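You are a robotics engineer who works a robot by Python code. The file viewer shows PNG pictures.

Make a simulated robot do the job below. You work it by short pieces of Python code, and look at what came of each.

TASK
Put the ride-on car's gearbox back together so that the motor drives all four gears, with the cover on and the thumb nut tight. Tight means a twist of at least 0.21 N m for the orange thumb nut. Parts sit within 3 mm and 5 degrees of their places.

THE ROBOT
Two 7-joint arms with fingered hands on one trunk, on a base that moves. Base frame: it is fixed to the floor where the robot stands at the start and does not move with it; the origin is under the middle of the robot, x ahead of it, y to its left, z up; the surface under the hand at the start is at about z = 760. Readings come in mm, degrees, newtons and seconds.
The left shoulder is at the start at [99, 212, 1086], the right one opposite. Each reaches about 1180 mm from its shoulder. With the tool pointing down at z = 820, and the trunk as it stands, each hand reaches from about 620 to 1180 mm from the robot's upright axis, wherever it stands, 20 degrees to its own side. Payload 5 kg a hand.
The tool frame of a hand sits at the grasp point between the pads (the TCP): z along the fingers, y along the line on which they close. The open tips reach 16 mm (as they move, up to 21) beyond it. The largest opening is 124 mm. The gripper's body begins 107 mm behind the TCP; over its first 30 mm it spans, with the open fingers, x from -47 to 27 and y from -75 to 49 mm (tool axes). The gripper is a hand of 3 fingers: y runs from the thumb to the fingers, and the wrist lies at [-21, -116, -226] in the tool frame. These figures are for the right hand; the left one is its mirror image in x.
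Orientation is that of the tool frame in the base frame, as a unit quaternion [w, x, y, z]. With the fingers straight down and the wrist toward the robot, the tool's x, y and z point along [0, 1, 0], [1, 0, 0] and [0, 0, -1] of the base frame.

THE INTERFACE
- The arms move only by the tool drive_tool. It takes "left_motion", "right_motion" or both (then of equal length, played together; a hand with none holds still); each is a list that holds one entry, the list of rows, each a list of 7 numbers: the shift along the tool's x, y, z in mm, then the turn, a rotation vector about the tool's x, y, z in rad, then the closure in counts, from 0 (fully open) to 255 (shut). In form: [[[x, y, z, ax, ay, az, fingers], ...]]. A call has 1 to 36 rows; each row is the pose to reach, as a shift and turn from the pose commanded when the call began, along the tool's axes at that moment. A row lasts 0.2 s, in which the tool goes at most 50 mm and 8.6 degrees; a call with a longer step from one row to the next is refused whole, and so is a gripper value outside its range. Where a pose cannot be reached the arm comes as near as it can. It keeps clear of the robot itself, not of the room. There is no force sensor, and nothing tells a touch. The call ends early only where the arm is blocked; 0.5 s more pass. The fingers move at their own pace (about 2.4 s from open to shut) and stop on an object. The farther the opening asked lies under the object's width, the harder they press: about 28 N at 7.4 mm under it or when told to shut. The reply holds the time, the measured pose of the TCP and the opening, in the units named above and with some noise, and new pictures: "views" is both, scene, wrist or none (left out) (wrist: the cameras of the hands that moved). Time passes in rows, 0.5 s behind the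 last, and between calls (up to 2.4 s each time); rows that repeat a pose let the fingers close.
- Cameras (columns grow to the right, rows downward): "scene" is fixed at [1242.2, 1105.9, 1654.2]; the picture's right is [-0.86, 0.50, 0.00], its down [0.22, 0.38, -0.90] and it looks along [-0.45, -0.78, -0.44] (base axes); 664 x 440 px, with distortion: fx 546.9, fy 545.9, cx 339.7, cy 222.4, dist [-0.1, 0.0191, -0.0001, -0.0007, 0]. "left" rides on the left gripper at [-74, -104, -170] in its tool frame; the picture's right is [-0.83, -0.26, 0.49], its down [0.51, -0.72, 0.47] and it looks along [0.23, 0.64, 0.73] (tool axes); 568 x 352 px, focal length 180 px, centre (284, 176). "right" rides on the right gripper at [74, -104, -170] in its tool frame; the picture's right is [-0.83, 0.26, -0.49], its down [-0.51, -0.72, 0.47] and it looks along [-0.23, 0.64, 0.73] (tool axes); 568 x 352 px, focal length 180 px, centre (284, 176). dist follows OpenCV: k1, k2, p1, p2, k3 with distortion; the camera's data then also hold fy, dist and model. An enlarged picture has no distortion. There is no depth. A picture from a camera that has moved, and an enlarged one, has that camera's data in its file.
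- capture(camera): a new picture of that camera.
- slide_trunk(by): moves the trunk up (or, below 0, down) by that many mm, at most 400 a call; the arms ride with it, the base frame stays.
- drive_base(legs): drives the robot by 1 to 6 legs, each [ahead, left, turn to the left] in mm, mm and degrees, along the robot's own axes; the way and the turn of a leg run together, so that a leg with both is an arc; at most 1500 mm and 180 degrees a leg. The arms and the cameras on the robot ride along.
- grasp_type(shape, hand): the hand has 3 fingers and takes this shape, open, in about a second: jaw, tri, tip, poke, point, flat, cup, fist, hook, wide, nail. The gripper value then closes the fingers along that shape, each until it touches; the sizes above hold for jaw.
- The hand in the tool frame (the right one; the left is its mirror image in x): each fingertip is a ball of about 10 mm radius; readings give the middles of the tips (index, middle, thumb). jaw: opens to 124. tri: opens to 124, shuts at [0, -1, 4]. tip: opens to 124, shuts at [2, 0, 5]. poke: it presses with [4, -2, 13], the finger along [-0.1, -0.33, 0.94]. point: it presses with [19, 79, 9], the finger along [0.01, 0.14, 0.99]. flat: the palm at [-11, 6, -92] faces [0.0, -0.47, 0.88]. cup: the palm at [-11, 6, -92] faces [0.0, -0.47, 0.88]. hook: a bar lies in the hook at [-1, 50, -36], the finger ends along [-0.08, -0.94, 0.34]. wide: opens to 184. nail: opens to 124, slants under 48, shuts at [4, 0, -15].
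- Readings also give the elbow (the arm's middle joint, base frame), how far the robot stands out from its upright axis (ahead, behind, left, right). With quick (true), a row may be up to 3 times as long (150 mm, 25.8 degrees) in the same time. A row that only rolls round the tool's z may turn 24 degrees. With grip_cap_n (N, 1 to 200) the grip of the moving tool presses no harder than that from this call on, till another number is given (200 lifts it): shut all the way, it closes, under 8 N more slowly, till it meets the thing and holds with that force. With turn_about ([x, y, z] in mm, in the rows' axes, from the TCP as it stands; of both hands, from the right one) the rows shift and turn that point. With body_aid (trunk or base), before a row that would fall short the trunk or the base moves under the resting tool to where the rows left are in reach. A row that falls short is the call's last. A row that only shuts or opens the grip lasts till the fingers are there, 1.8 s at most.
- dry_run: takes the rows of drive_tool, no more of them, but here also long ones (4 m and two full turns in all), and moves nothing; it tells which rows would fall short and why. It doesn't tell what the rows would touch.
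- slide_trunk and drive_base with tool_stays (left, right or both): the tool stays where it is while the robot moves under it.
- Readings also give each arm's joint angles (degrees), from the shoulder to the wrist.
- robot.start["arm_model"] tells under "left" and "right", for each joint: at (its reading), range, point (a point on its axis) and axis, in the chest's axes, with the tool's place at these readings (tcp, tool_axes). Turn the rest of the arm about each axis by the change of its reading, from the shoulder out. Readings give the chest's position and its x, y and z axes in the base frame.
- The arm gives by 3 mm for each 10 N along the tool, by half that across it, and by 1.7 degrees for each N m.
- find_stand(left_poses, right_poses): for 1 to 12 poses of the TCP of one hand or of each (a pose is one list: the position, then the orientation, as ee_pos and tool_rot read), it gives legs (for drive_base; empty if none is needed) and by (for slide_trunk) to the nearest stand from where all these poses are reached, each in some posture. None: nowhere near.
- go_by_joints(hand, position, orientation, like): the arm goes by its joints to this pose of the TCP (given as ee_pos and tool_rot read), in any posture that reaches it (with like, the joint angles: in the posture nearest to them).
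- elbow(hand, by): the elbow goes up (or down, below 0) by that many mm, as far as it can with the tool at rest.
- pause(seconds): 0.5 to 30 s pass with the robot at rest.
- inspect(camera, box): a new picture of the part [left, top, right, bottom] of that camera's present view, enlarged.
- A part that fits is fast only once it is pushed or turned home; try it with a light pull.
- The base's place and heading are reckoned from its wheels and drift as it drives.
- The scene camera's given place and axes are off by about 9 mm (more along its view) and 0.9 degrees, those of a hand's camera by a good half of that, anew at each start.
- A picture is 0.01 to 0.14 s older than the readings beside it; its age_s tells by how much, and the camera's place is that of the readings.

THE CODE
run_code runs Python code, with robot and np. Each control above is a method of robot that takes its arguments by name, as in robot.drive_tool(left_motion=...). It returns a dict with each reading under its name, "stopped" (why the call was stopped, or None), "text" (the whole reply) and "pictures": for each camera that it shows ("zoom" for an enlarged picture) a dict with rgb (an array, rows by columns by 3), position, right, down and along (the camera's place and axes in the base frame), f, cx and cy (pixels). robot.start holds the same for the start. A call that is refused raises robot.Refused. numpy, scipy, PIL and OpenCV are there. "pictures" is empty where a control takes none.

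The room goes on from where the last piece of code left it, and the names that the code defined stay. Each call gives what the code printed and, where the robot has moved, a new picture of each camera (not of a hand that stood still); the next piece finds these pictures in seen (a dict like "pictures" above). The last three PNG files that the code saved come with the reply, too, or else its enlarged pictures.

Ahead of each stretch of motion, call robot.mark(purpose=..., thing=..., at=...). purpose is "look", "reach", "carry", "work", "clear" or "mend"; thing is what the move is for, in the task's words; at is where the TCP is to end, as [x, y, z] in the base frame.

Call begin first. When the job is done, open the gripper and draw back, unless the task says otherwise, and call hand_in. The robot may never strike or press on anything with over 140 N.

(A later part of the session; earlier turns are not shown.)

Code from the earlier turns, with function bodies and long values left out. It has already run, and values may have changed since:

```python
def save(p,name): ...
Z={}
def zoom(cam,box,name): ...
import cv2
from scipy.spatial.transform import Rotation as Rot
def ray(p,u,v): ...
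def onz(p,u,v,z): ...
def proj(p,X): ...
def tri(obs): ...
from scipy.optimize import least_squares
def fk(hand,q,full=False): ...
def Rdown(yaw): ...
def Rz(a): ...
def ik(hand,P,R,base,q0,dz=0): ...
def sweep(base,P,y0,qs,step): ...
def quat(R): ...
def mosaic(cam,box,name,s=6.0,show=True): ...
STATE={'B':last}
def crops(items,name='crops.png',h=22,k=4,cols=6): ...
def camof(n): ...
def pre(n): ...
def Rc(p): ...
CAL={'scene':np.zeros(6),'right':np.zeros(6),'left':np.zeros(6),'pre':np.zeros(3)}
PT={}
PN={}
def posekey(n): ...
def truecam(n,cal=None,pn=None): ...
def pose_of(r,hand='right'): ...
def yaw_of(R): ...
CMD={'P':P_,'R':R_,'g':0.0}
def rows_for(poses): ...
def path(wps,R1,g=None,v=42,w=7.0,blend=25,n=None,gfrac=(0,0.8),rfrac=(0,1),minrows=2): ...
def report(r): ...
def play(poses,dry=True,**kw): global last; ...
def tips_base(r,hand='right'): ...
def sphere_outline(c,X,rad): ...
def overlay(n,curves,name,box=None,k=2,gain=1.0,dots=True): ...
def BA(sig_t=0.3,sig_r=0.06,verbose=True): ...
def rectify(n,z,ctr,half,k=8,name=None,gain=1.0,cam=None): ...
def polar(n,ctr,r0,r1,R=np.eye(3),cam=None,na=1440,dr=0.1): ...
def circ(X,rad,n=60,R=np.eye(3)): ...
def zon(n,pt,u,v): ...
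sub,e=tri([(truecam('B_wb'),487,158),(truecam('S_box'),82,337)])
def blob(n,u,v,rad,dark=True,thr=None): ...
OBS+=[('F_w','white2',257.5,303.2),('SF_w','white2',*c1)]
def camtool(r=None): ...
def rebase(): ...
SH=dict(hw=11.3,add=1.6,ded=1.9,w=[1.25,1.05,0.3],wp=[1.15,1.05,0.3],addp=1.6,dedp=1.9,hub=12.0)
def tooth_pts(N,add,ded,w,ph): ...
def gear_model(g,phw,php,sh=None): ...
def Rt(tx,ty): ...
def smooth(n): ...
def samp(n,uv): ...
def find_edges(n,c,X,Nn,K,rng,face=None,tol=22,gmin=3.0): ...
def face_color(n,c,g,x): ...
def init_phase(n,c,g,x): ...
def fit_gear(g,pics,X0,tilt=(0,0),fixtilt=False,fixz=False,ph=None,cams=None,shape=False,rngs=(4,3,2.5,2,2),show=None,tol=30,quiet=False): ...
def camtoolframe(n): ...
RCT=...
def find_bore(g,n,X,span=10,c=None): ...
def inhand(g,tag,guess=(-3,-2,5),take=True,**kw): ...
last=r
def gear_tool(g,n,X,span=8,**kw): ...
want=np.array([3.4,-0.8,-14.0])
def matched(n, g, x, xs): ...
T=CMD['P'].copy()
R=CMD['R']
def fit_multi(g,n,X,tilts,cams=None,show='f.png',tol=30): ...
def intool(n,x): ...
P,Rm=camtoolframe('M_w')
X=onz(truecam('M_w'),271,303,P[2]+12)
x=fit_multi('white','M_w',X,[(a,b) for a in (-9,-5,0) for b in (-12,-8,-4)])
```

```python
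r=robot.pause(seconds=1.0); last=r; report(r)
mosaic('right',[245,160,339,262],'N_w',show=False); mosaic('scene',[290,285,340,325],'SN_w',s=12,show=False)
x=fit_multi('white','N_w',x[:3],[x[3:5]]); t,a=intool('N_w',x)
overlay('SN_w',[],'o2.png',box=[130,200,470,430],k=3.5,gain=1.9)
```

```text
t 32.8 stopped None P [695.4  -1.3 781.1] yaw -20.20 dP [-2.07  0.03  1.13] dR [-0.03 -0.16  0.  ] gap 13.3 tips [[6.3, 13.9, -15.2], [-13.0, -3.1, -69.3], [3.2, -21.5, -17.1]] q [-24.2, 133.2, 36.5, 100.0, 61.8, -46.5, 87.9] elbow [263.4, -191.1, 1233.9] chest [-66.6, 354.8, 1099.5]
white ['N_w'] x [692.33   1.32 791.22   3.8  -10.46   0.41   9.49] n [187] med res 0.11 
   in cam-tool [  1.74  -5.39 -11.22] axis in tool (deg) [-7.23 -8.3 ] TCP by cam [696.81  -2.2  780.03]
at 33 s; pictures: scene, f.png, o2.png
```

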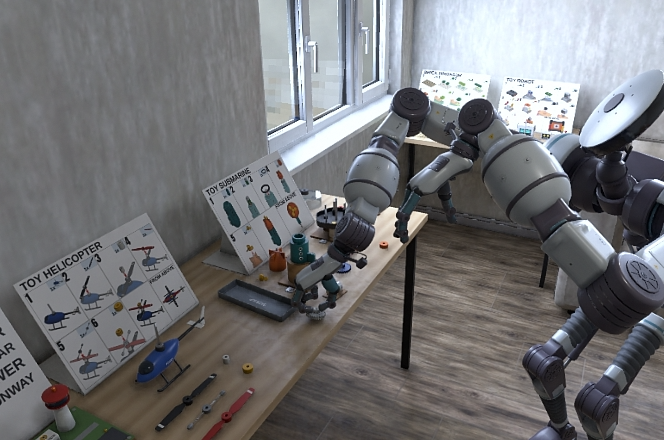

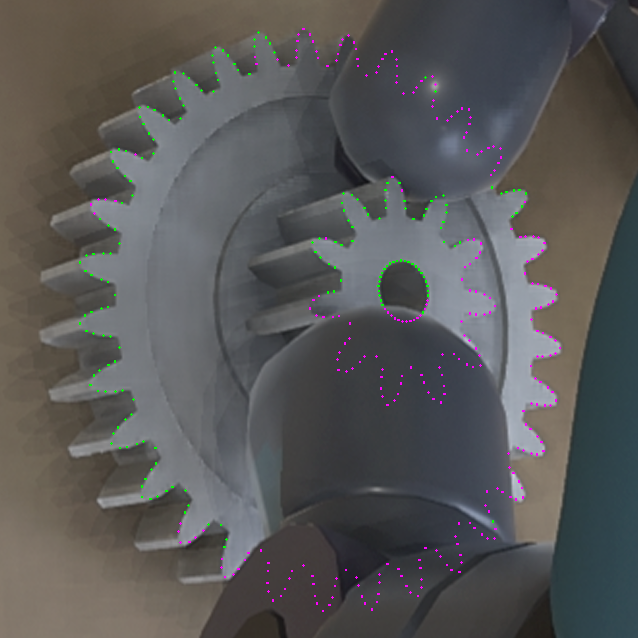

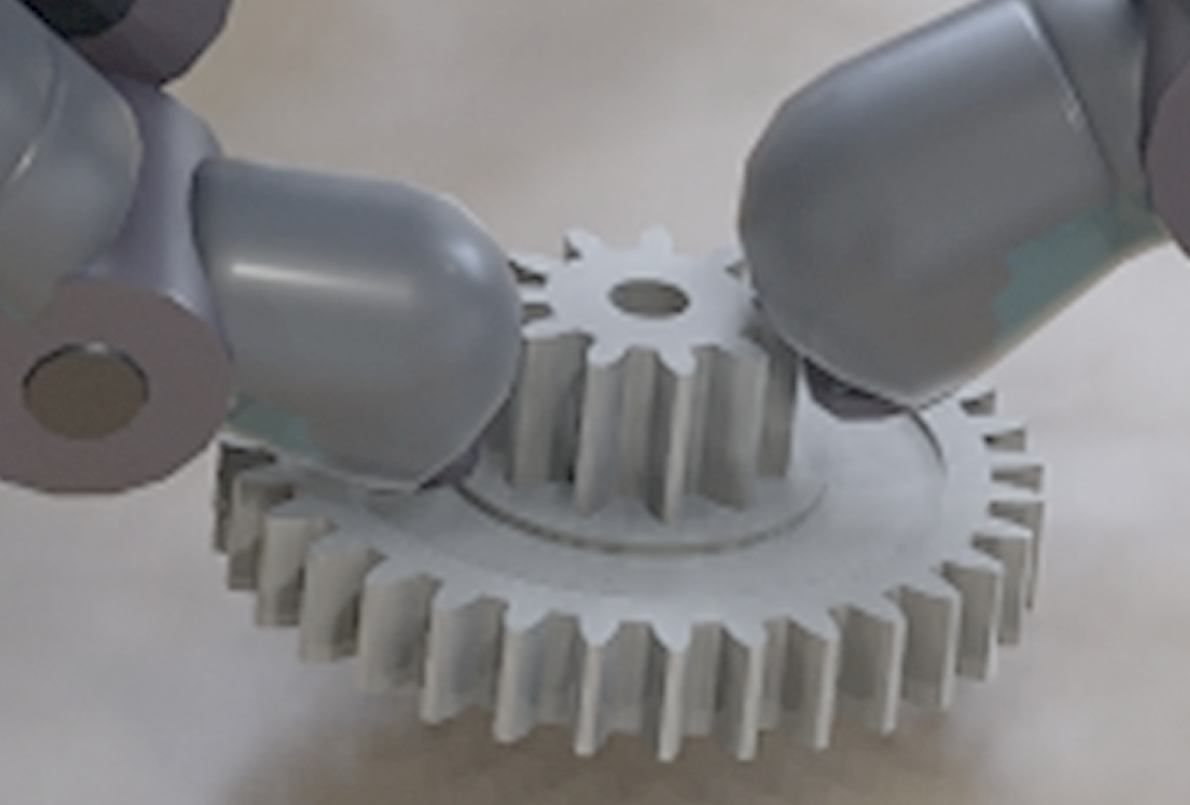

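```python
BA(sig_t=0.7,sig_r=0.12,verbose=False); print({k:PT[k] for k in ['p1','mot','white']},CAL['right'])
xm=fit_gear('mot',['E_w'],PT['mot']-[0,0,0.3],fixtilt=True,fixz=True,tol=60); xm2=fit_gear('mot',['A_box'],PT['mot']-[0,0,0.3],fixtilt=True,fixz=True,tol=60); PHM=xm2[6]
def held(n,x):
    """gear frame (x axis through a wheel tooth) in the camera-tied tool frame"""
    P,R=camtoolframe(n); return R.T@(x[:3]-P),R.T@Rt(*x[3:5])@Rz(x[5])
def ang(a,b): d=np.array(b)-np.array(a); return np.degrees(np.arctan2(d[1],d[0]))
def mesh_phase(N1,c1,n2,c2,ph2):
    th=ang(c1,c2); return (th+(180-n2*(ph2-th-180))/N1)%(360/N1)
def hand_for(G,N,phase,yaw):
    best=None
    for k in range(N):
        R=Rz(phase+k*360/N)@G.T; e=abs((yaw_of(R)-yaw+180)%360-180)
        if best is None or e<best[0]: best=(e,R)
    return best[1]
x=fit_multi('white','N_w',x[:3],[x[3:5]]); t,G=held('N_w',x)
phw=mesh_phase(32,PT['p1'],10,PT['mot'],PHM); Rp=hand_for(G,32,phw,-45); print(phw,yaw_of(Rp),Rp)
H=PT['p1']+[0,0,19+42]-Rp@t; print(H)
rebase(); c=CMD['P']
robot.mark(purpose='carry',thing='white gear',at=H.round(1).tolist())
ps=path([[c[0],c[1],850],[560,-135,930],H],Rp,v=28,blend=45,rfrac=(0.05,0.9))
print(len(ps),min(np.hypot(*(p[0]-sub)[:2]) for p in ps)); print(robot.dry_run(right_motion=[rows_for(ps)])['text'])
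```

```text
{'p1': array([ 432.92, -413.07,  867.01]), 'mot': array([ 418.76, -382.32,  822.47]), 'white': array([700.65,  -0.67, 779.14])} [ 0.52  4.52  6.39  0.18  0.1  -0.05]
mot ['E_w'] x [ 418.87 -381.99  822.17   -0.     -0.      0.     -2.89] n [100] med res 0.35 
mot ['A_box'] x [ 418.79 -382.25  822.17    0.     -0.     -0.     -2.82] n [100] med res 0.25 
white ['N_w'] x [692.11   1.81 791.8    3.87 -10.43   0.46   9.54] n [187] med res 0.11 
10.833703721353174 -44.126677720553346 [[ 0.68  0.71 -0.19]
 [ 0.72 -0.69  0.01]
 [-0.13 -0.14 -0.98]]
[ 433.32 -418.5   915.87]
23 97.24165620678545
every row is in reach
right fingertips at the last pose, as now bent (base frame): [[452.0, -425.0, 926.0], [438.0, -427.0, 983.0], [426.0, -403.0, 933.0]]
at 33 s; pictures: scene, f.png
```

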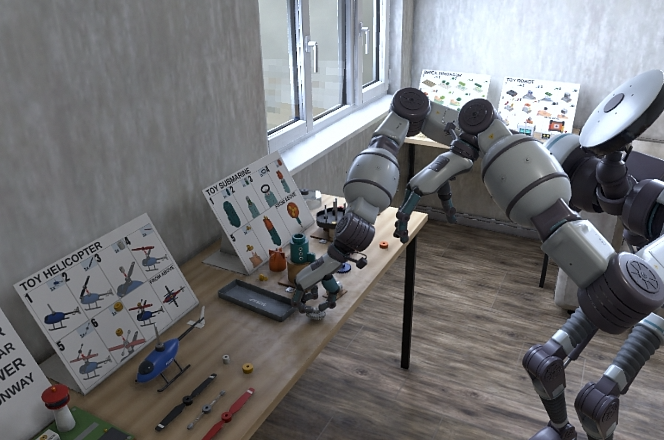

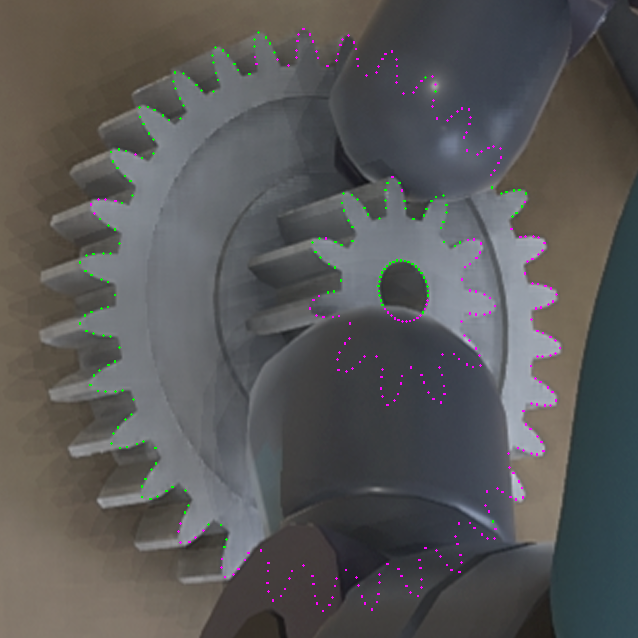

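```python
ps=path([[c[0],c[1],850],[535,-110,930],H],Rp,v=28,blend=45,rfrac=(0.05,0.9))
print(len(ps),min(np.hypot(*(p[0]-sub)[:2]) for p in ps))
r=play(ps); STATE['O']=last
mosaic('right',[205,165,335,300],'O_w'); mosaic('scene',[295,165,378,235],'SO_w',s=8)
```

```text
24 127.94946968497179
dry: every row is in reach
right fingertips at the last pose, as now bent (base frame): [[452.0, -425.0, 926.0], [438.0, -427.0, 983.0], [426.0, -403.0, 933.0]]
t 38.0 stopped None P [ 436.8 -420.8  912.2] yaw -44.01 dP [ 3.48 -2.3  -3.67] dR [0.42 0.19 0.09] gap 10.7 tips [[6.2, 13.6, -14.2], [-13.6, -3.0, -70.8], [2.7, -20.1, -15.9]] q [21.2, 79.7, 33.4, 96.6, 57.7, -92.0, 37.5] elbow [-37.6, -328.7, 1014.2] chest [-65.6, 355.0, 1098.0]
at 38 s; pictures: scene, right, O_w.png, SO_w.png
```

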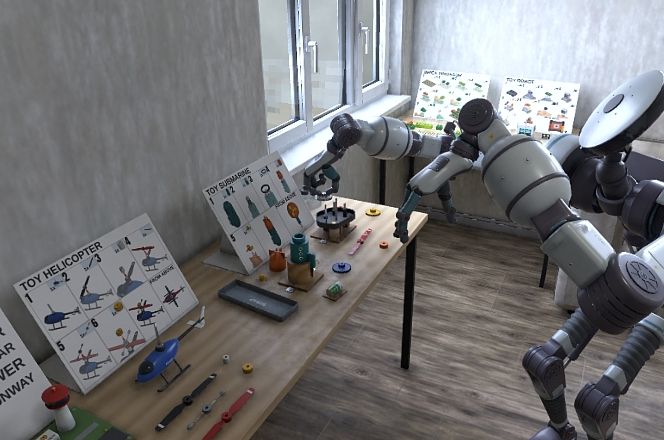

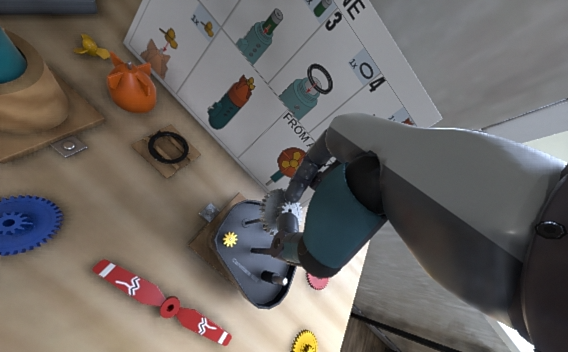

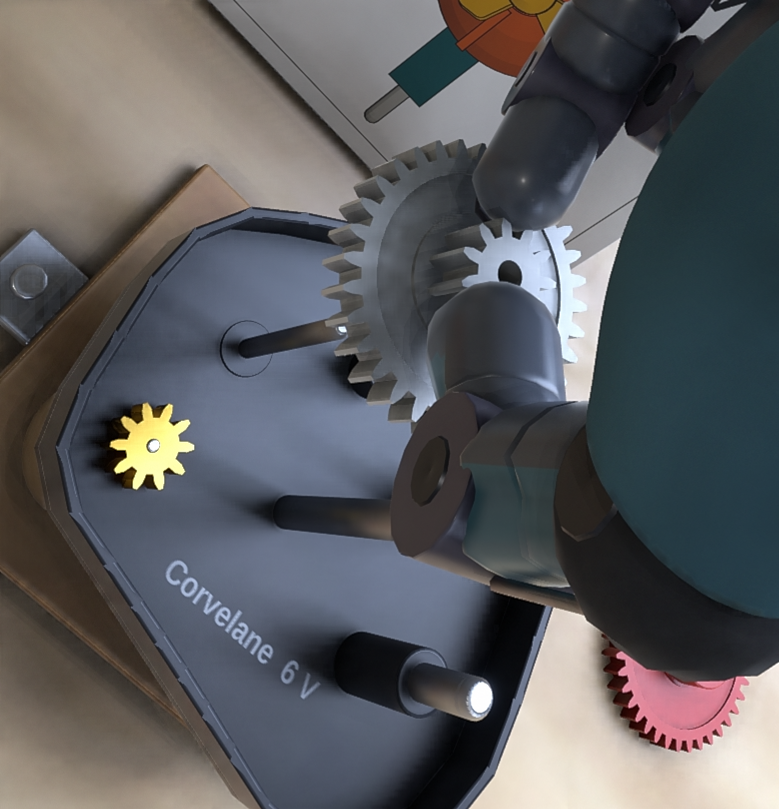

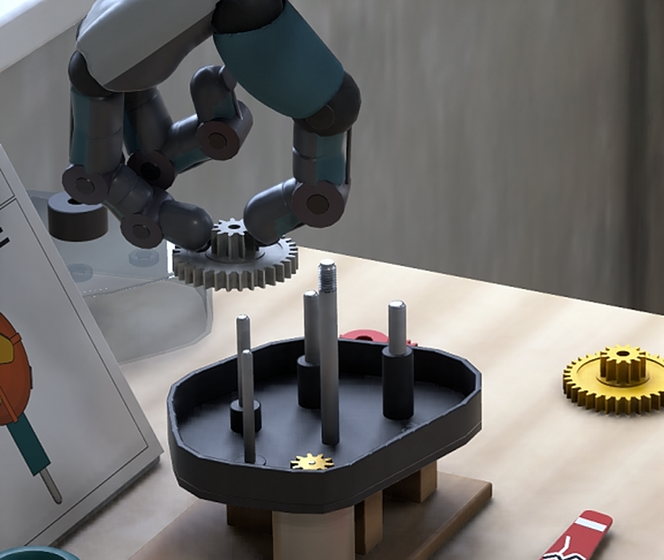

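```python
def fit_circle(n,X,rad,c=None,rng=(5,3,2),R=np.eye(3),freez=False,ridge=False):
    """centre of a horizontal circle of known radius, returned as its pixel and 3D point"""
    c=c or truecam(n); X=np.array(X,float); e=circ(np.zeros(3),1,72); p=np.r_[X[:2],rad]
    for g in rng:
        C=np.r_[p[:2],X[2]]; E,n2,ok=find_edges(n,c,C+e*p[2],e,None,g,None,gmin=1.0)
        f=lambda p:np.r_[np.sum((proj(c,np.r_[p[:2],X[2]]+e[ok]*p[2])-E[ok])*n2[ok],1),(p[2]-rad)*1.0]
        s=least_squares(f,p,loss='cauchy',f_scale=0.5); p=s.x
    C=np.r_[p[:2],X[2]]; return proj(c,C),C,p[2],np.median(np.abs(s.fun))
it=[('O_w','p1',343,329),('O_w','p4',480,695.5),('O_w','mot',153.2,445.5),('O_w','b1',245,348),('E_w','b1',258.5,449),('A_box','b1',390,163.5),('B_box','b1',272.5,137),('O_w','b4',422,681),('E_w','b4',455,747),('B_box','b4',260,311),('O_w','scr',30,282),('E_w','scr',51,418)]
crops(it,h=36,k=3)
```

```text
at 38 s; pictures: crops.png
```

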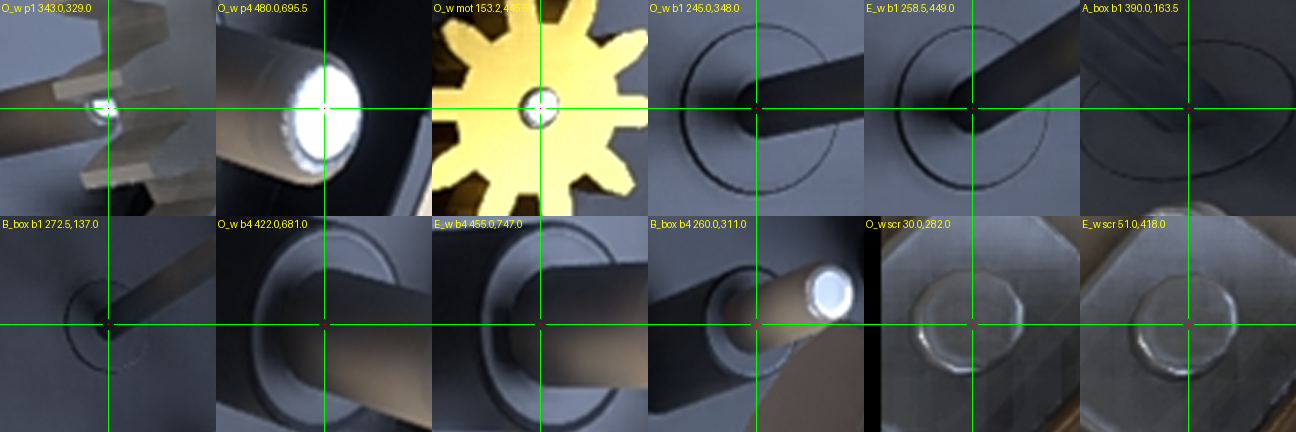

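```python
OBS+=[('O_w','p1',342.6,328.6),('O_w','p4',480.7,696.4),('O_w','mot',153.4,445.5),('O_w','b1',246,348.2),('E_w','b1',258.8,448.8),('A_box','b1',389.8,163.8),('B_box','b1',272.3,137.2),('O_w','scr',29.5,281),('E_w','scr',50.7,417.7),('SO_w','p4',395.7,302.8),('SO_w','stud',327,262.3)]
OBS=[o for o in OBS if o[0]!='SO_w']
mosaic('right',[275,315,369,352],'O_y',show=False); mosaic('right',[130,285,224,343],'O_p',show=False); mosaic('right',[0,190,94,262],'O_b',show=False)
for n,g in [('O_b','blue')]:
    xb=fit_gear(g,[n],find_bore(g,n,PT[g],span=4),fixtilt=True,fixz=True); OBS.append((n,g,*proj(truecam(n),xb[:3])))
BA(sig_t=0.7,sig_r=0.12)
def pin_edges(c,X,rad,z0,z1,m=14):
    d=X[:2]-c['position'][:2]; d/=np.linalg.norm(d); s=np.array([-d[1],d[0],0]); zs=np.linspace(z0,z1,m)
    return np.vstack([proj(c,np.c_[np.tile(X[:2],(m,1)),zs]+sg*rad*s) for sg in (1,-1)])
def box_overlay(n,name,box=None,k=2,extra=[]):
    c=truecam(n); zb=PT['b1'][2]; cv=[]
    for i,l in enumerate(['p1','p2','p3','p4']): cv+=[np.vstack([pin_edges(c,PT[l],2.5+.5*i,zb+10*i,PT[l][2]-1),proj(c,circ(PT[l],1.5+.5*i,14))])]
    cv.append(np.vstack([pin_edges(c,PT['stud'],4,zb,PT['stud'][2]-1,20),proj(c,circ(PT['stud'],3.2,16))]))
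    overlay(n,cv+extra,name,box=box,k=k,gain=1.5)
box_overlay('O_w','o1.png',box=[100,280,520,740]); box_overlay('SO_w','o2.png',box=[160,200,430,490],k=3.5)
print(PN[posekey('O_w')])
```

```text
blue ['O_b'] x [ 500.77 -189.27  779.11   -0.      0.      3.59  -16.42] n [341] med res 0.14 
cost 23.55284093301601
scene [ 0.71 -8.33 -4.27 -0.37 -0.46  0.8 ] +- [3.16 2.73 3.4  0.08 0.11 0.12]
right [ 0.53  4.35  6.07  0.14  0.14 -0.03] +- [0.89 0.99 1.34 0.13 0.11 0.1 ]
left [-0.8   0.3   4.63  0.24 -0.03  0.26] +- [2.4  2.26 2.2  0.28 0.24 0.23]
pre [ 0.63 -1.41  0.12] +- [1.68 1.66 0.13]
b1 [ 432.72 -412.76  813.32] +- [0.92 0.99 1.33]
blue [ 500.98 -189.89  779.17] +- [0.79 0.94 1.29]
cov [ 370.41 -704.03  819.29] +- [1.26 1.32 1.57]
mot [ 418.45 -382.07  822.49] +- [0.89 0.96 1.31]
nut [ 305.53 -239.67  773.75] +- [0.88 0.98 1.36]
p1 [ 432.54 -412.85  867.05] +- [0.89 0.97 1.29]
p2 [ 416.61 -445.45  867.08] +- [0.93 1.   1.3 ]
p3 [ 378.65 -451.75  867.16] +- [0.94 1.01 1.3 ]
p4 [ 351.7  -421.88  867.04] +- [0.94 0.98 1.29]
prop [ 358.58 -305.14  771.98] +- [0.88 0.97 1.33]
red [ 289.65 -560.47  779.38] +- [1.16 1.15 1.42]
scr [ 465.55 -375.95  770.14] +- [1.   1.33 3.78]
stud [ 391.63 -412.99  899.1 ] +- [0.89 0.97 1.28]
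white [700.59  -0.66 779.2 ] +- [0.78 1.03 1.29]
white2 [695.41  -0.01 779.2 ] +- [0.83 1.09 1.3 ]
yellow [ 192.16 -480.64  779.22] +- [1.14 1.17 1.3 ]
big ('SE_w', 'p4', 357.7, 341.8) [-1.63  0.05]
big ('O_w', 'p1', 342.6, 328.6) [ 0.4  -2.11]
big ('O_w', 'p4', 480.7, 696.4) [-0.42  1.57]
[ 0.21 -0.12  0.53 -0.12  0.04 -0.02]
at 38 s; pictures: o1.png, o2.png
```

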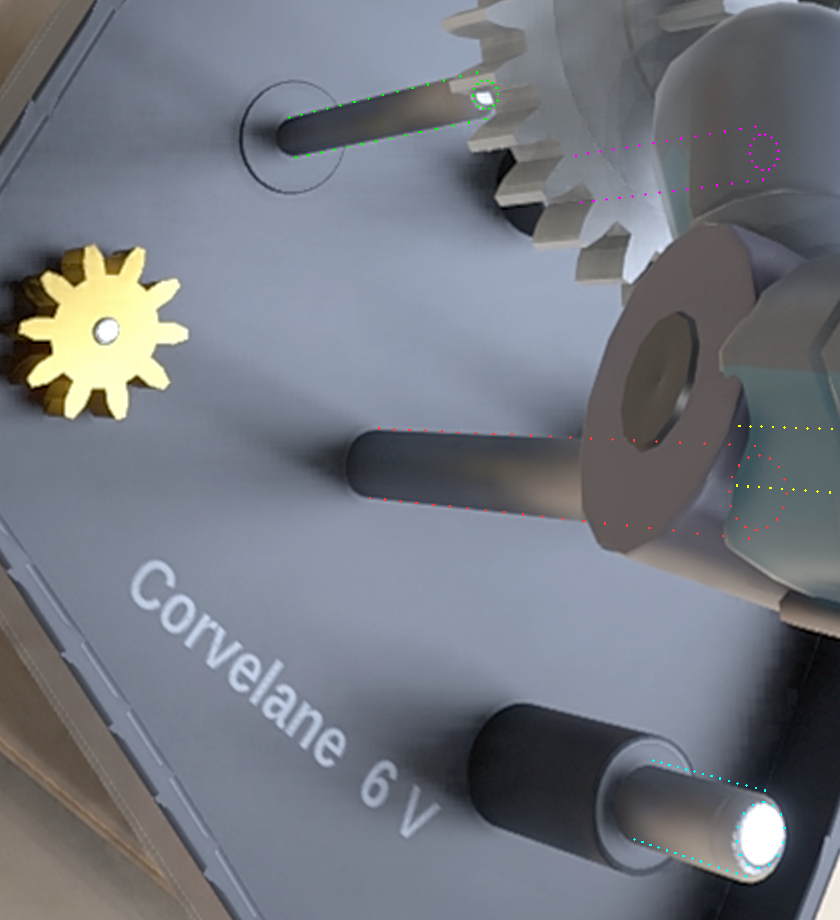

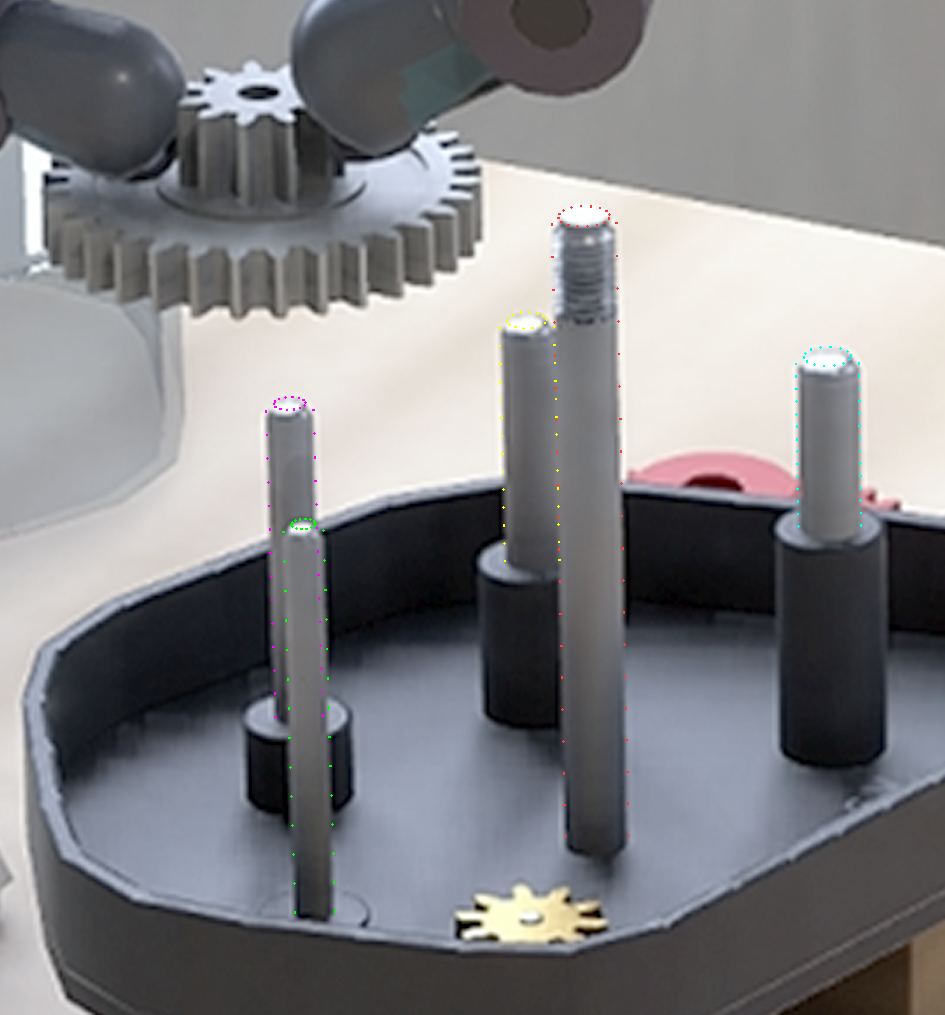

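```python
AX=['p1','p2','p3','p4','stud','mot']
BOX=dict(xy=np.array([PT[k][:2] for k in AX]),zb=813.4,dz=10.0,zt=867.0,zm=822.0,zs=899.1,rad=np.array([2.45,2.95,3.45,3.95,3.95]),rb=np.array([6.5,6.5,6.5,6.9]),phm=PHM)
def box_edges(B,c,skip=()):
    """model edge points with normals; kind index for masking"""
    X=[];N=[];K=[]; e=circ(np.zeros(3),1,28)
    def sil(xy,rad,z0,z1,k,m):
        d=xy-c['position'][:2]; d=d/np.linalg.norm(d); s=np.array([-d[1],d[0],0])
        for sg in (1,-1): X.append(np.c_[np.tile(xy,(m,1)),np.linspace(z0,z1,m)]+sg*rad*s); N.append(np.tile(sg*s,(m,1))); K.extend([k]*m)
    for i in range(4):
        zb=B['zb']+B['dz']*i; sil(B['xy'][i],B['rad'][i],zb+4,B['zt']-2.5,i,22-3*i)
        X.append(np.r_[B['xy'][i],zb]+e*B['rb'][i]); N.append(e); K.extend([10+i]*28)
        if i: sil(B['xy'][i],B['rb'][i],B['zb']+1,zb-1,20+i,4*i)
    sil(B['xy'][4],B['rad'][4],B['zb']+4,B['zs']-17,4,30)
    p,n=tooth_pts(10,SH['addp'],SH['dedp'],SH['wp'],B['phm']); X.append(np.c_[p.real,p.imag,0*p.real]+np.r_[B['xy'][5],B['zm']]); N.append(np.c_[n.real,n.imag,0*n.real]); K.extend([5]*len(p))
    return np.vstack(X),np.vstack(N),np.array(K)
def box_find(n,c,B,rng):
    X,N,K=box_edges(B,c); T=np.cross([0,0,1.],N); v=(K<5)|(K>=20); T[v]=[0,0,1]
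    u=proj(c,X); t2=proj(c,X+0.1*T)-u; t2/=np.linalg.norm(t2,axis=1)[:,None]; n2=np.c_[-t2[:,1],t2[:,0]]
    s=np.arange(-rng,rng+.01,0.25); pr=samp(n,u[:,None,:]+n2[:,None,:]*s[None,:,None])
    gr=np.linalg.norm(np.gradient(pr,0.25,axis=1),axis=2); i=gr[:,1:-1].argmax(1)+1; j=np.arange(len(i))
    w=np.clip(gr-0.6*gr[j,i][:,None],0,None)*(np.abs(s[None]-s[i][:,None])<1.6); off=(w*s).sum(1)/(w.sum(1)+1e-9); E=u+n2*off[:,None]
    # the gradient must run along the model normal
    gt=np.linalg.norm(samp(n,E+t2*1.5)-samp(n,E-t2*1.5),axis=1)/3
    ok=(gr[j,i]>4)&(np.abs(off)<rng-0.5)&(pr.min((1,2))>=0)&(gt<0.35*gr[j,i])
    return E,n2,ok,K
def movecam(c,d):
    R=Rot.from_rotvec(np.radians(d[3:6])).as_matrix(); o=dict(c); o['position']=c['position']+d[:3]
    for k in ('right','down','along'): o[k]=R@c[k]
    return o
CAMS={}
def box_pts(B): 
    o={k:np.r_[B['xy'][i],B['zt'] if i<4 else (B['zs'] if i==4 else B['zm']+0.45)] for i,k in enumerate(AX)}; return o
def fit_box(pics,model=False,mask=None,rngs=(3.5,2.5,2,2),show=None,sig=(0.9,0.15),pts=()):
    c0={n:truecam(n) for n in pics}; keys=['xy','zb','dz','zt','zm','zs','rad','rb','phm']
    b0=np.concatenate([np.ravel(BOX[k]) for k in keys])
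    def unb(v):
        B={};j=0
        for k in keys: m=np.size(BOX[k]); B[k]=v[j:j+m].reshape(np.shape(BOX[k])) if np.ndim(BOX[k]) else v[j]; j+=m
        return B
    x=np.r_[np.zeros(6*len(pics)),b0 if model else []]
    un=lambda x:({n:movecam(c0[n],x[6*i:6*i+6]) for i,n in enumerate(pics)},unb(x[6*len(pics):]) if model else BOX)
    for rng in rngs:
        C,B=un(x); ed={n:list(box_find(n,C[n],B,rng)) for n in pics}
        for n in pics:
            if mask is not None: ed[n][2]=ed[n][2]&mask(n,ed[n][0],ed[n][3])
        def f(x):
            C,B=un(x); r=[]; bp=box_pts(B)
            for i,n in enumerate(pics):
                E,n2,ok,K=ed[n]; r.append(np.sum((proj(C[n],box_edges(B,C[n])[0][ok])-E[ok])*n2[ok],1)/0.8)
                r.append(x[6*i:6*i+6]/([sig[0]]*3+[sig[1]]*3 if camof(n)!='scene' else [.5]*3+[.02]*3)*0.7)
                for o in list(OBS)+list(pts):
                    if o[0]==n and o[1] in bp: r.append((proj(C[n],bp[o[1]])-o[2:])/0.6)
            if model: r.append((x[6*len(pics):]-b0)*0.2)
            return np.concatenate(r)
        s=least_squares(f,x,loss='soft_l1',f_scale=0.6,x_scale='jac'); x=s.x
    C,B=un(x); CAMS.update(C)
    for i,n in enumerate(pics): print(n,'dcam',x[6*i:6*i+6],'edges',ed[n][2].sum())
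    print('med',np.median(np.abs(s.fun)).round(2))
    if model: BOX.update(B); print(B)
    if show:
        n=pics[0]; u=proj(C[n],box_edges(B,C[n])[0]); ok=ed[n][2]; lo=np.maximum(u.min(0)-15,0); hi=u.max(0)+15; overlay(n,[u[ok],u[~ok]],show,box=[*lo,*hi],k=900/(hi-lo).max(),gain=1.4)
    return C
OBS=[o for o in OBS if o[:2]!=('O_w','p1')]
fit_box(['E_w','A_box','B_box','O_w','s_box'],model=True,show='o1.png')
for a,b in [(5,0),(0,1),(1,2),(2,3)]: print(np.linalg.norm(BOX['xy'][a]-BOX['xy'][b]).round(2))
fit_box(['O_w'],show='o2.png'); fit_box(['SO_w'],show='o3.png')
```

```text
E_w dcam [ 0.54 -0.34 -0.27  0.14  0.12 -0.03] edges 415
A_box dcam [ 0.74  1.52  0.09 -0.03  0.13 -0.08] edges 344
B_box dcam [ 0.6   2.43  0.84 -0.13  0.04 -0.21] edges 381
O_w dcam [-0.58 -0.61 -0.84  0.2  -0.07  0.08] edges 282
s_box dcam [-0.43 -0.39 -0.    0.    0.02 -0.  ] edges 329
med 0.27
{'xy': array([[ 432.63, -412.  ],
       [ 416.64, -444.8 ],
       [ 378.46, -451.1 ],
       [ 351.71, -420.95],
       [ 391.75, -412.16],
       [ 418.5 , -381.17]]), 'zb': np.float64(814.137258468445), 'dz': np.float64(10.049483932996512), 'zt': np.float64(867.5439037878557), 'zm': np.float64(822.6514508732313), 'zs': np.float64(899.7053311542596), 'rad': array([2.45, 2.95, 3.44, 3.98, 3.94]), 'rb': array([6.94, 6.74, 6.76, 6.9 ]), 'phm': np.float64(-2.917205039059651)}
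33.92
36.49
38.7
40.3
O_w dcam [-0.63 -0.85 -0.77  0.25 -0.08  0.08] edges 282
med 0.23
SO_w dcam [-0.37 -0.22  0.06 -0.01  0.01 -0.01] edges 330
med 0.24
at 38 s; pictures: o1.png, o2.png, o3.png
```

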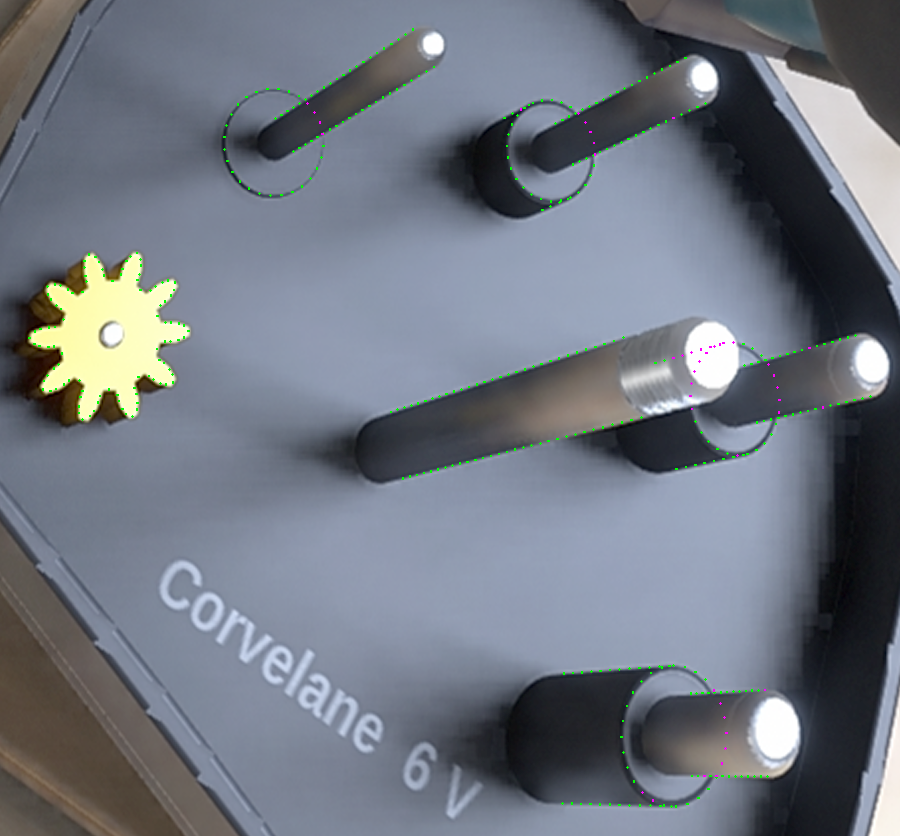

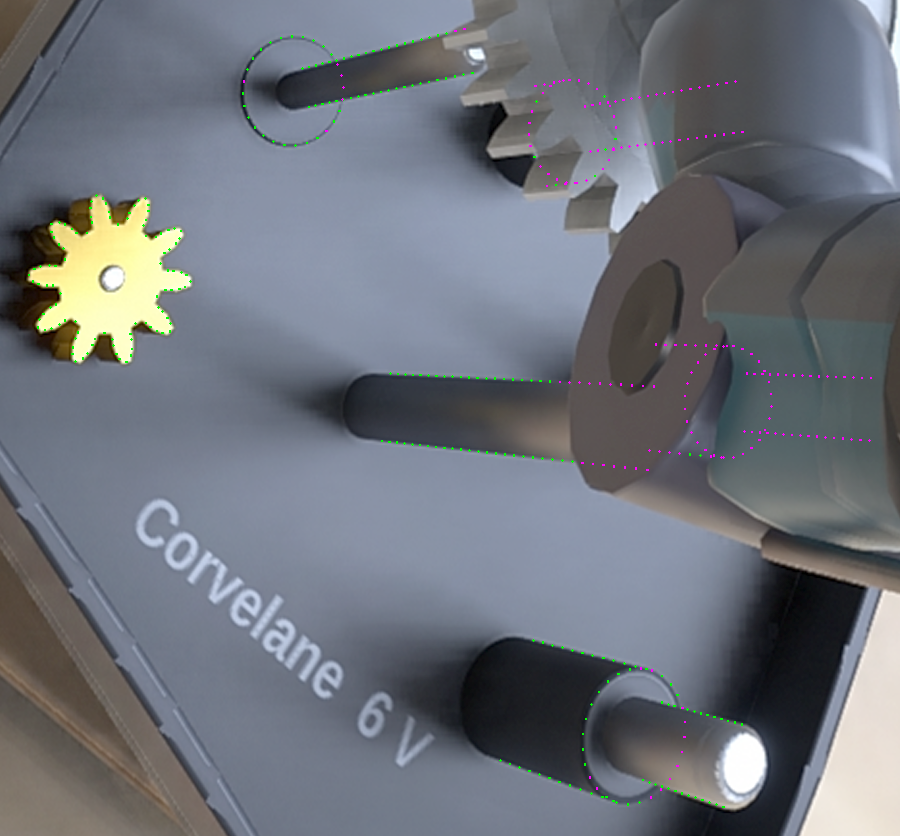

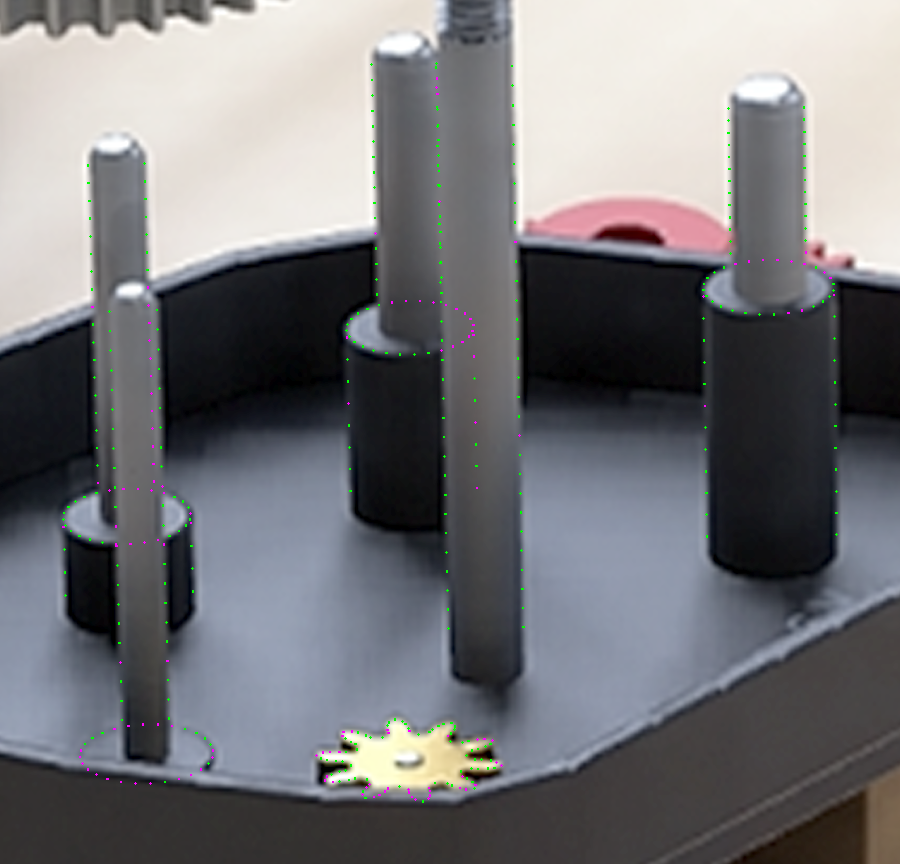

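```python
def bore_at(x,z):
    a=Rt(*x[3:5])[:,2]; return x[:3]+a*(z-x[2])/a[2]
X=onz(CAMS['O_w'],510,272,924)
xh=fit_multi('white','O_w',X,[(0,0),(2,0),(-2,0),(0,2),(0,-2)],cams=CAMS,tol=200); intool('O_w',xh) 
xs=fit_gear('white',['SO_w'],xh[:3],tilt=xh[3:5],ph=xh[5:7],cams={'SO_w':CAMS['SO_w']},fixz=True,tol=70)
xj=fit_gear('white',['O_w','SO_w'],xh[:3],tilt=xh[3:5],ph=xh[5:7],cams=CAMS,tol=120,show='f.png')
for q in (xh,xs,xj): print('bore bottom - pin',bore_at(q,q[2]-19)[:2]-BOX['xy'][0],'z',q[2]-19-BOX['zt'])
print('phase wanted',mesh_phase(32,BOX['xy'][0],10,BOX['xy'][5],BOX['phm']),xj[5]%11.25)
```

```text
white ['O_w'] x [ 434.51 -417.02  923.69    1.74   -0.85   -1.62  -14.99] n [316] med res 0.14 
   in cam-tool [  1.39  -5.29 -10.76] axis in tool (deg) [-9.11 -8.13] TCP by cam [ 435.21 -421.53  912.5 ]
white ['SO_w'] x [ 433.07 -419.15  923.69    1.32   -1.25   -0.67  -14.92] n [149] med res 0.15 
white ['O_w', 'SO_w'] x [ 434.56 -416.07  925.09    2.04   -0.93   -1.58  -14.78] n [221, 167] med res 0.26 
bore bottom - pin [ 2.16 -4.44] z 37.14204650048248
bore bottom - pin [ 0.86 -6.71] z 37.1420501455392
bore bottom - pin [ 2.24 -3.39] z 38.54765601606891
phase wanted 10.728132716018536 9.674179283884554
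at 38 s; pictures: f.png
```

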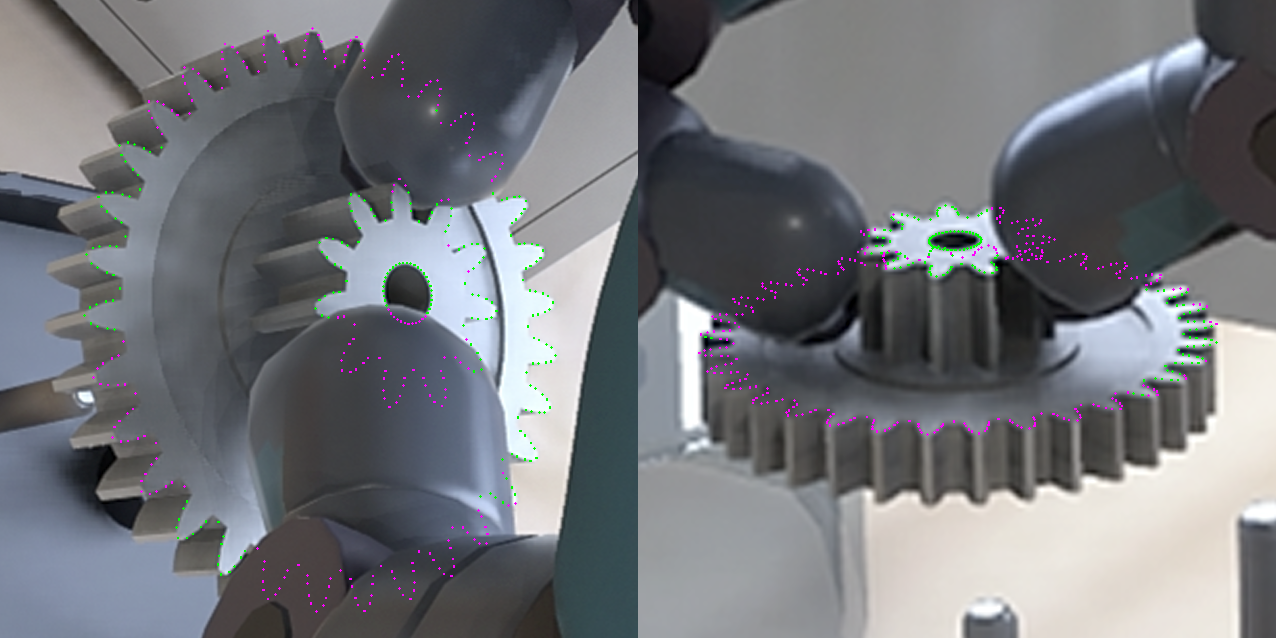

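```python
def toolpose(c):
    d=CAL['right']; Rt_=np.array([c['right'],c['down'],c['along']]).T; Rg_=Rt_@Rot.from_rotvec(np.radians(d[3:])).as_matrix().T
    o=c['position']-Rg_@d[:3]; R=Rg_@RCT.T; return o-R@np.array([74.,-104,-170.4]),R
def held2(c,x):
    P,R=toolpose(c); t=R.T@(x[:3]-P); G=R.T@Rt(*x[3:5])@Rz(x[5]); print('   held at',t,'axis',np.degrees(np.arcsin(G[:2,2])),'TCP',P,'yaw %.2f'%yaw_of(R)); return t,G,P,R
held2(CAMS['O_w'],xh)
xe=xh.copy(); xe[1]=-416.7; xe[2]=924.4; xe[3:5]=[1.7,-0.95]
t,G,P,R=held2(CAMS['O_w'],xe)
CMD['P'],CMD['R']=P,R
phw=mesh_phase(32,BOX['xy'][0],10,BOX['xy'][5],BOX['phm']); Rp=hand_for(G,32,phw,yaw_of(R))
T=np.r_[BOX['xy'][0],BOX['zt']+19+4.5]-Rp@t; print(T,yaw_of(Rp))
robot.mark(purpose='carry',thing='white gear',at=T.round(1).tolist())
r=play(path([T+[0,0,12],T],Rp,v=10,blend=8,rfrac=(0,0.7)),dry=False); STATE['P']=last
def look(tag,hb=[205,165,335,300],sb=[295,175,378,235]):
    mosaic('right',hb,tag+'_w'); mosaic('scene',sb,'S'+tag+'_w',s=8)
look('P')
```

```text
held at [  1.88  -5.67 -11.3 ] axis [-8.97 -8.19] TCP [ 435.05 -422.11  911.97] yaw -43.93
   held at [  2.03  -5.99 -12.  ] axis [-9.01 -8.29] TCP [ 435.05 -422.11  911.97] yaw -43.93
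[ 433.08 -417.77  878.78] -43.11146955832528
t 39.7 stopped None P [ 433.6 -415.1  881.4] yaw -43.18 dP [0.52 2.67 2.62] dR [ 0.14 -0.22 -0.11] gap 10.8 tips [[6.2, 13.6, -14.2], [-12.7, -3.1, -68.6], [2.7, -20.1, -15.9]] q [19.9, 77.9, 32.1, 98.4, 54.9, -90.5, 37.7] elbow [-42.7, -327.3, 999.1] chest [-65.6, 355.0, 1098.0]
at 40 s; pictures: scene, right, P_w.png, SP_w.png
```

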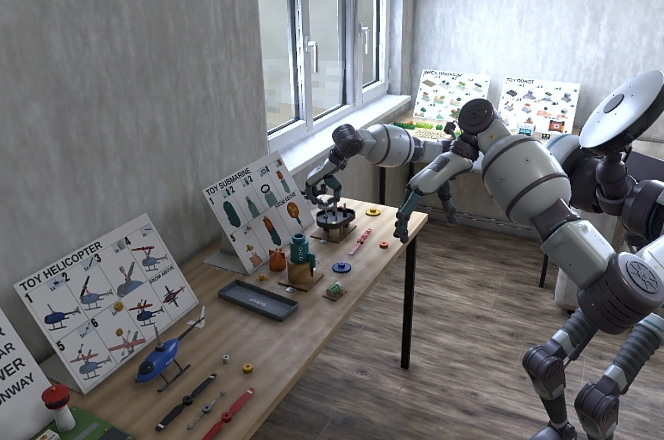

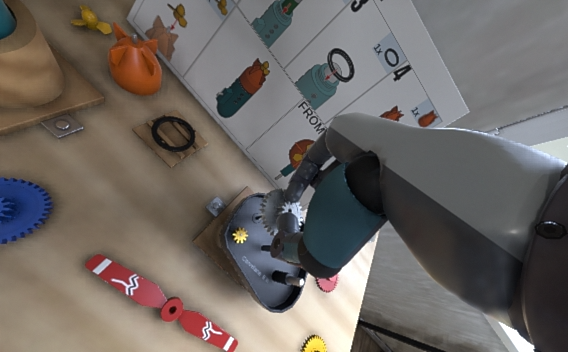

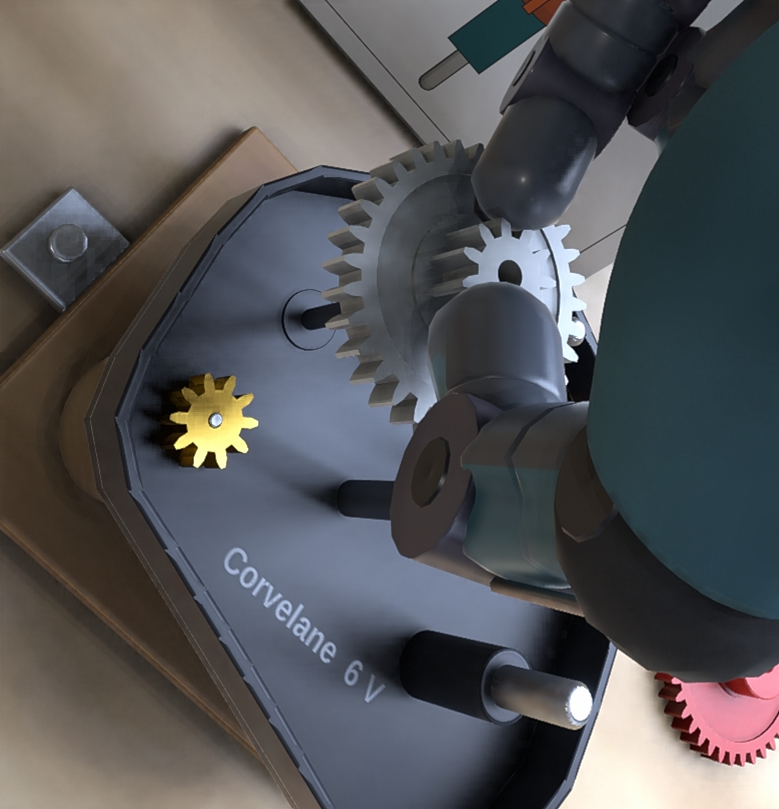

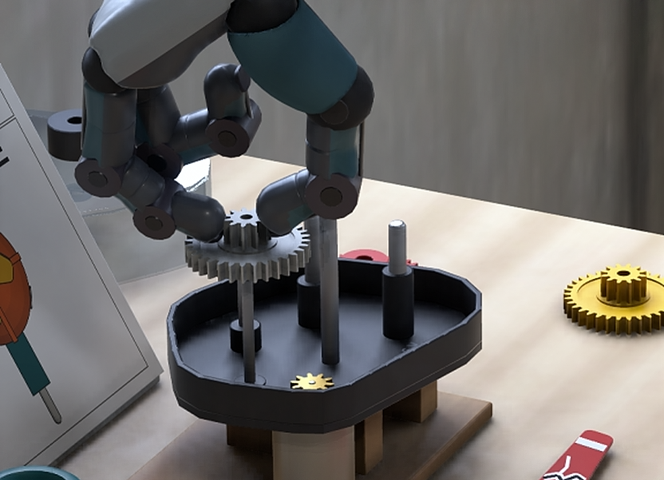

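```python
def gradmag(n):
    im=cv2.GaussianBlur(Z[n]['rgb'].astype(np.float32),(0,0),1.2); gx=cv2.Sobel(im,cv2.CV_32F,1,0)/8; gy=cv2.Sobel(im,cv2.CV_32F,0,1)/8; return gx,gy
def coarse(n,c,X,Nn,T,span=3.0,cap=8):
    gx,gy=gradmag(n); u=proj(c,X); t2=proj(c,X+0.1*T)-u; t2/=np.linalg.norm(t2,axis=1)[:,None]; n2=np.c_[-t2[:,1],t2[:,0]]
    h,w=gx.shape[:2]; best=(-1,None); g=np.arange(-span,span+.01,0.25); d0=X.mean(0)-c['position']; d0/=np.linalg.norm(d0); a=np.cross(d0,c['down']); a/=np.linalg.norm(a); b=np.cross(d0,a)
    for dz in (-2.4,-1.2,0,1.2,2.4):
        for i in g:
            for j in g:
                d=a*i+b*j+d0*dz; q=np.rint(proj(c,X-d)).astype(int); m=(q[:,0]>=0)&(q[:,0]<w)&(q[:,1]>=0)&(q[:,1]<h); q=q[m]
                v=np.linalg.norm(gx[q[:,1],q[:,0]]*n2[m,:1]+gy[q[:,1],q[:,0]]*n2[m,1:],axis=1); sc=np.minimum(v,cap).sum()
                if sc>best[0]: best=(sc,d)
    return best[1]
def locate(n,skipK=(),show='o1.png',**kw):
    PN.pop(posekey(n),None); c=truecam(n); X,N,K=box_edges(BOX,c); T=np.cross([0,0,1.],N); T[(K<5)|(K>=20)]=[0,0,1]; m=~np.isin(K,skipK)
    d=coarse(n,c,X[m],N[m],T[m]); PN[posekey(n)]=np.r_[d,0,0,0]; print('coarse',d)
    return fit_box([n],mask=lambda n,E,K:~np.isin(K,skipK),show=show,sig=(1.2,0.15),**kw)[n]
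def scenecam(n):
    c=dict(CAMS['SO_w']); c.update(f=Z[n]['f'],cx=Z[n]['cx'],cy=Z[n]['cy']); CAMS[n]=c; return c
c=locate('P_w',skipK=(1,11,21,2,12,22),pts=[('P_w','p4',579.5,703.5)]); scenecam('SP_w')
def measure(g,tag,t,G,pin,tol=200,tols=70):
    n=tag+'_w'; P,R=toolpose(CAMS[n]); X=P+R@t; Gw=R@G; a=Gw[:,2]; tl=np.degrees([-np.arcsin(a[1]),np.arcsin(a[0])]); ph=np.degrees(np.arctan2(*(Rt(*tl).T@Gw[:,0])[[1,0]]))
    xh=fit_gear(g,[n],X,tilt=tl,ph=(ph,ph+DPH[g]),cams=CAMS,tol=tol,rngs=(5,4,3,2,2))
    xs=fit_gear(g,['S'+n],xh[:3],tilt=xh[3:5],ph=xh[5:7],cams=CAMS,fixz=True,fixtilt=True,tol=tols)
    xj=fit_gear(g,[n,'S'+n],xh[:3],tilt=xh[3:5],ph=xh[5:7],cams=CAMS,tol=tol,show='f.png')
    cs=CAMS['S'+n]; d=xh[:3]-CAMS[n]['position']; d/=np.linalg.norm(d); v=xh[:3]-cs['position']; rt=np.cross(v,[0,0,1.]); rt/=np.linalg.norm(rt)
    xr=xh.copy(); xr[:3]+=d*((xs[:3]-xh[:3])@rt)/(d@rt)
    for nm,q in (('hand',xh),('joint',xj),('ray+scene lateral',xr)): print(nm,'bore bottom - pin',bore_at(q,q[2]-19)[:2]-BOX['xy'][pin],'above pin top %.2f'%(q[2]-19-BOX['zt']))
    print('scene lateral offset %.2f'%((np.r_[bore_at(xs,xs[2]-19)[:2]-BOX['xy'][pin],0])@rt),rt)
    return xh,xj,xr
DPH={'white':(xh[6]-xh[5])+0}
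# keep the pinion phase tied to the wheel tooth that G refers to
xh,xj,xr=measure('white','P',t,G,0)
```

```text
coarse [-0.48  0.14  0.02]
P_w dcam [-0.86 -1.58 -0.67  0.24 -0.16 -0.09] edges 207
med 0.29
white ['P_w'] x [ 432.64 -411.18  892.87    0.87    0.39    0.2   -13.18] n [315] med res 0.16 
white ['SP_w'] x [ 431.95 -412.04  892.87    0.87    0.39    0.2   -13.52] n [140] med res 0.15 
white ['P_w', 'SP_w'] x [ 432.65 -410.78  893.45    0.98    0.36    0.2   -13.08] n [314, 250] med res 0.21 
hand bore bottom - pin [-0.12  1.11] above pin top 6.32
joint bore bottom - pin [-0.1   1.55] above pin top 6.91
ray+scene lateral bore bottom - pin [-0.09  1.6 ] above pin top 6.96
scene lateral offset 0.84 [-0.88  0.47  0.  ]
at 40 s; pictures: o1.png, f.png
```

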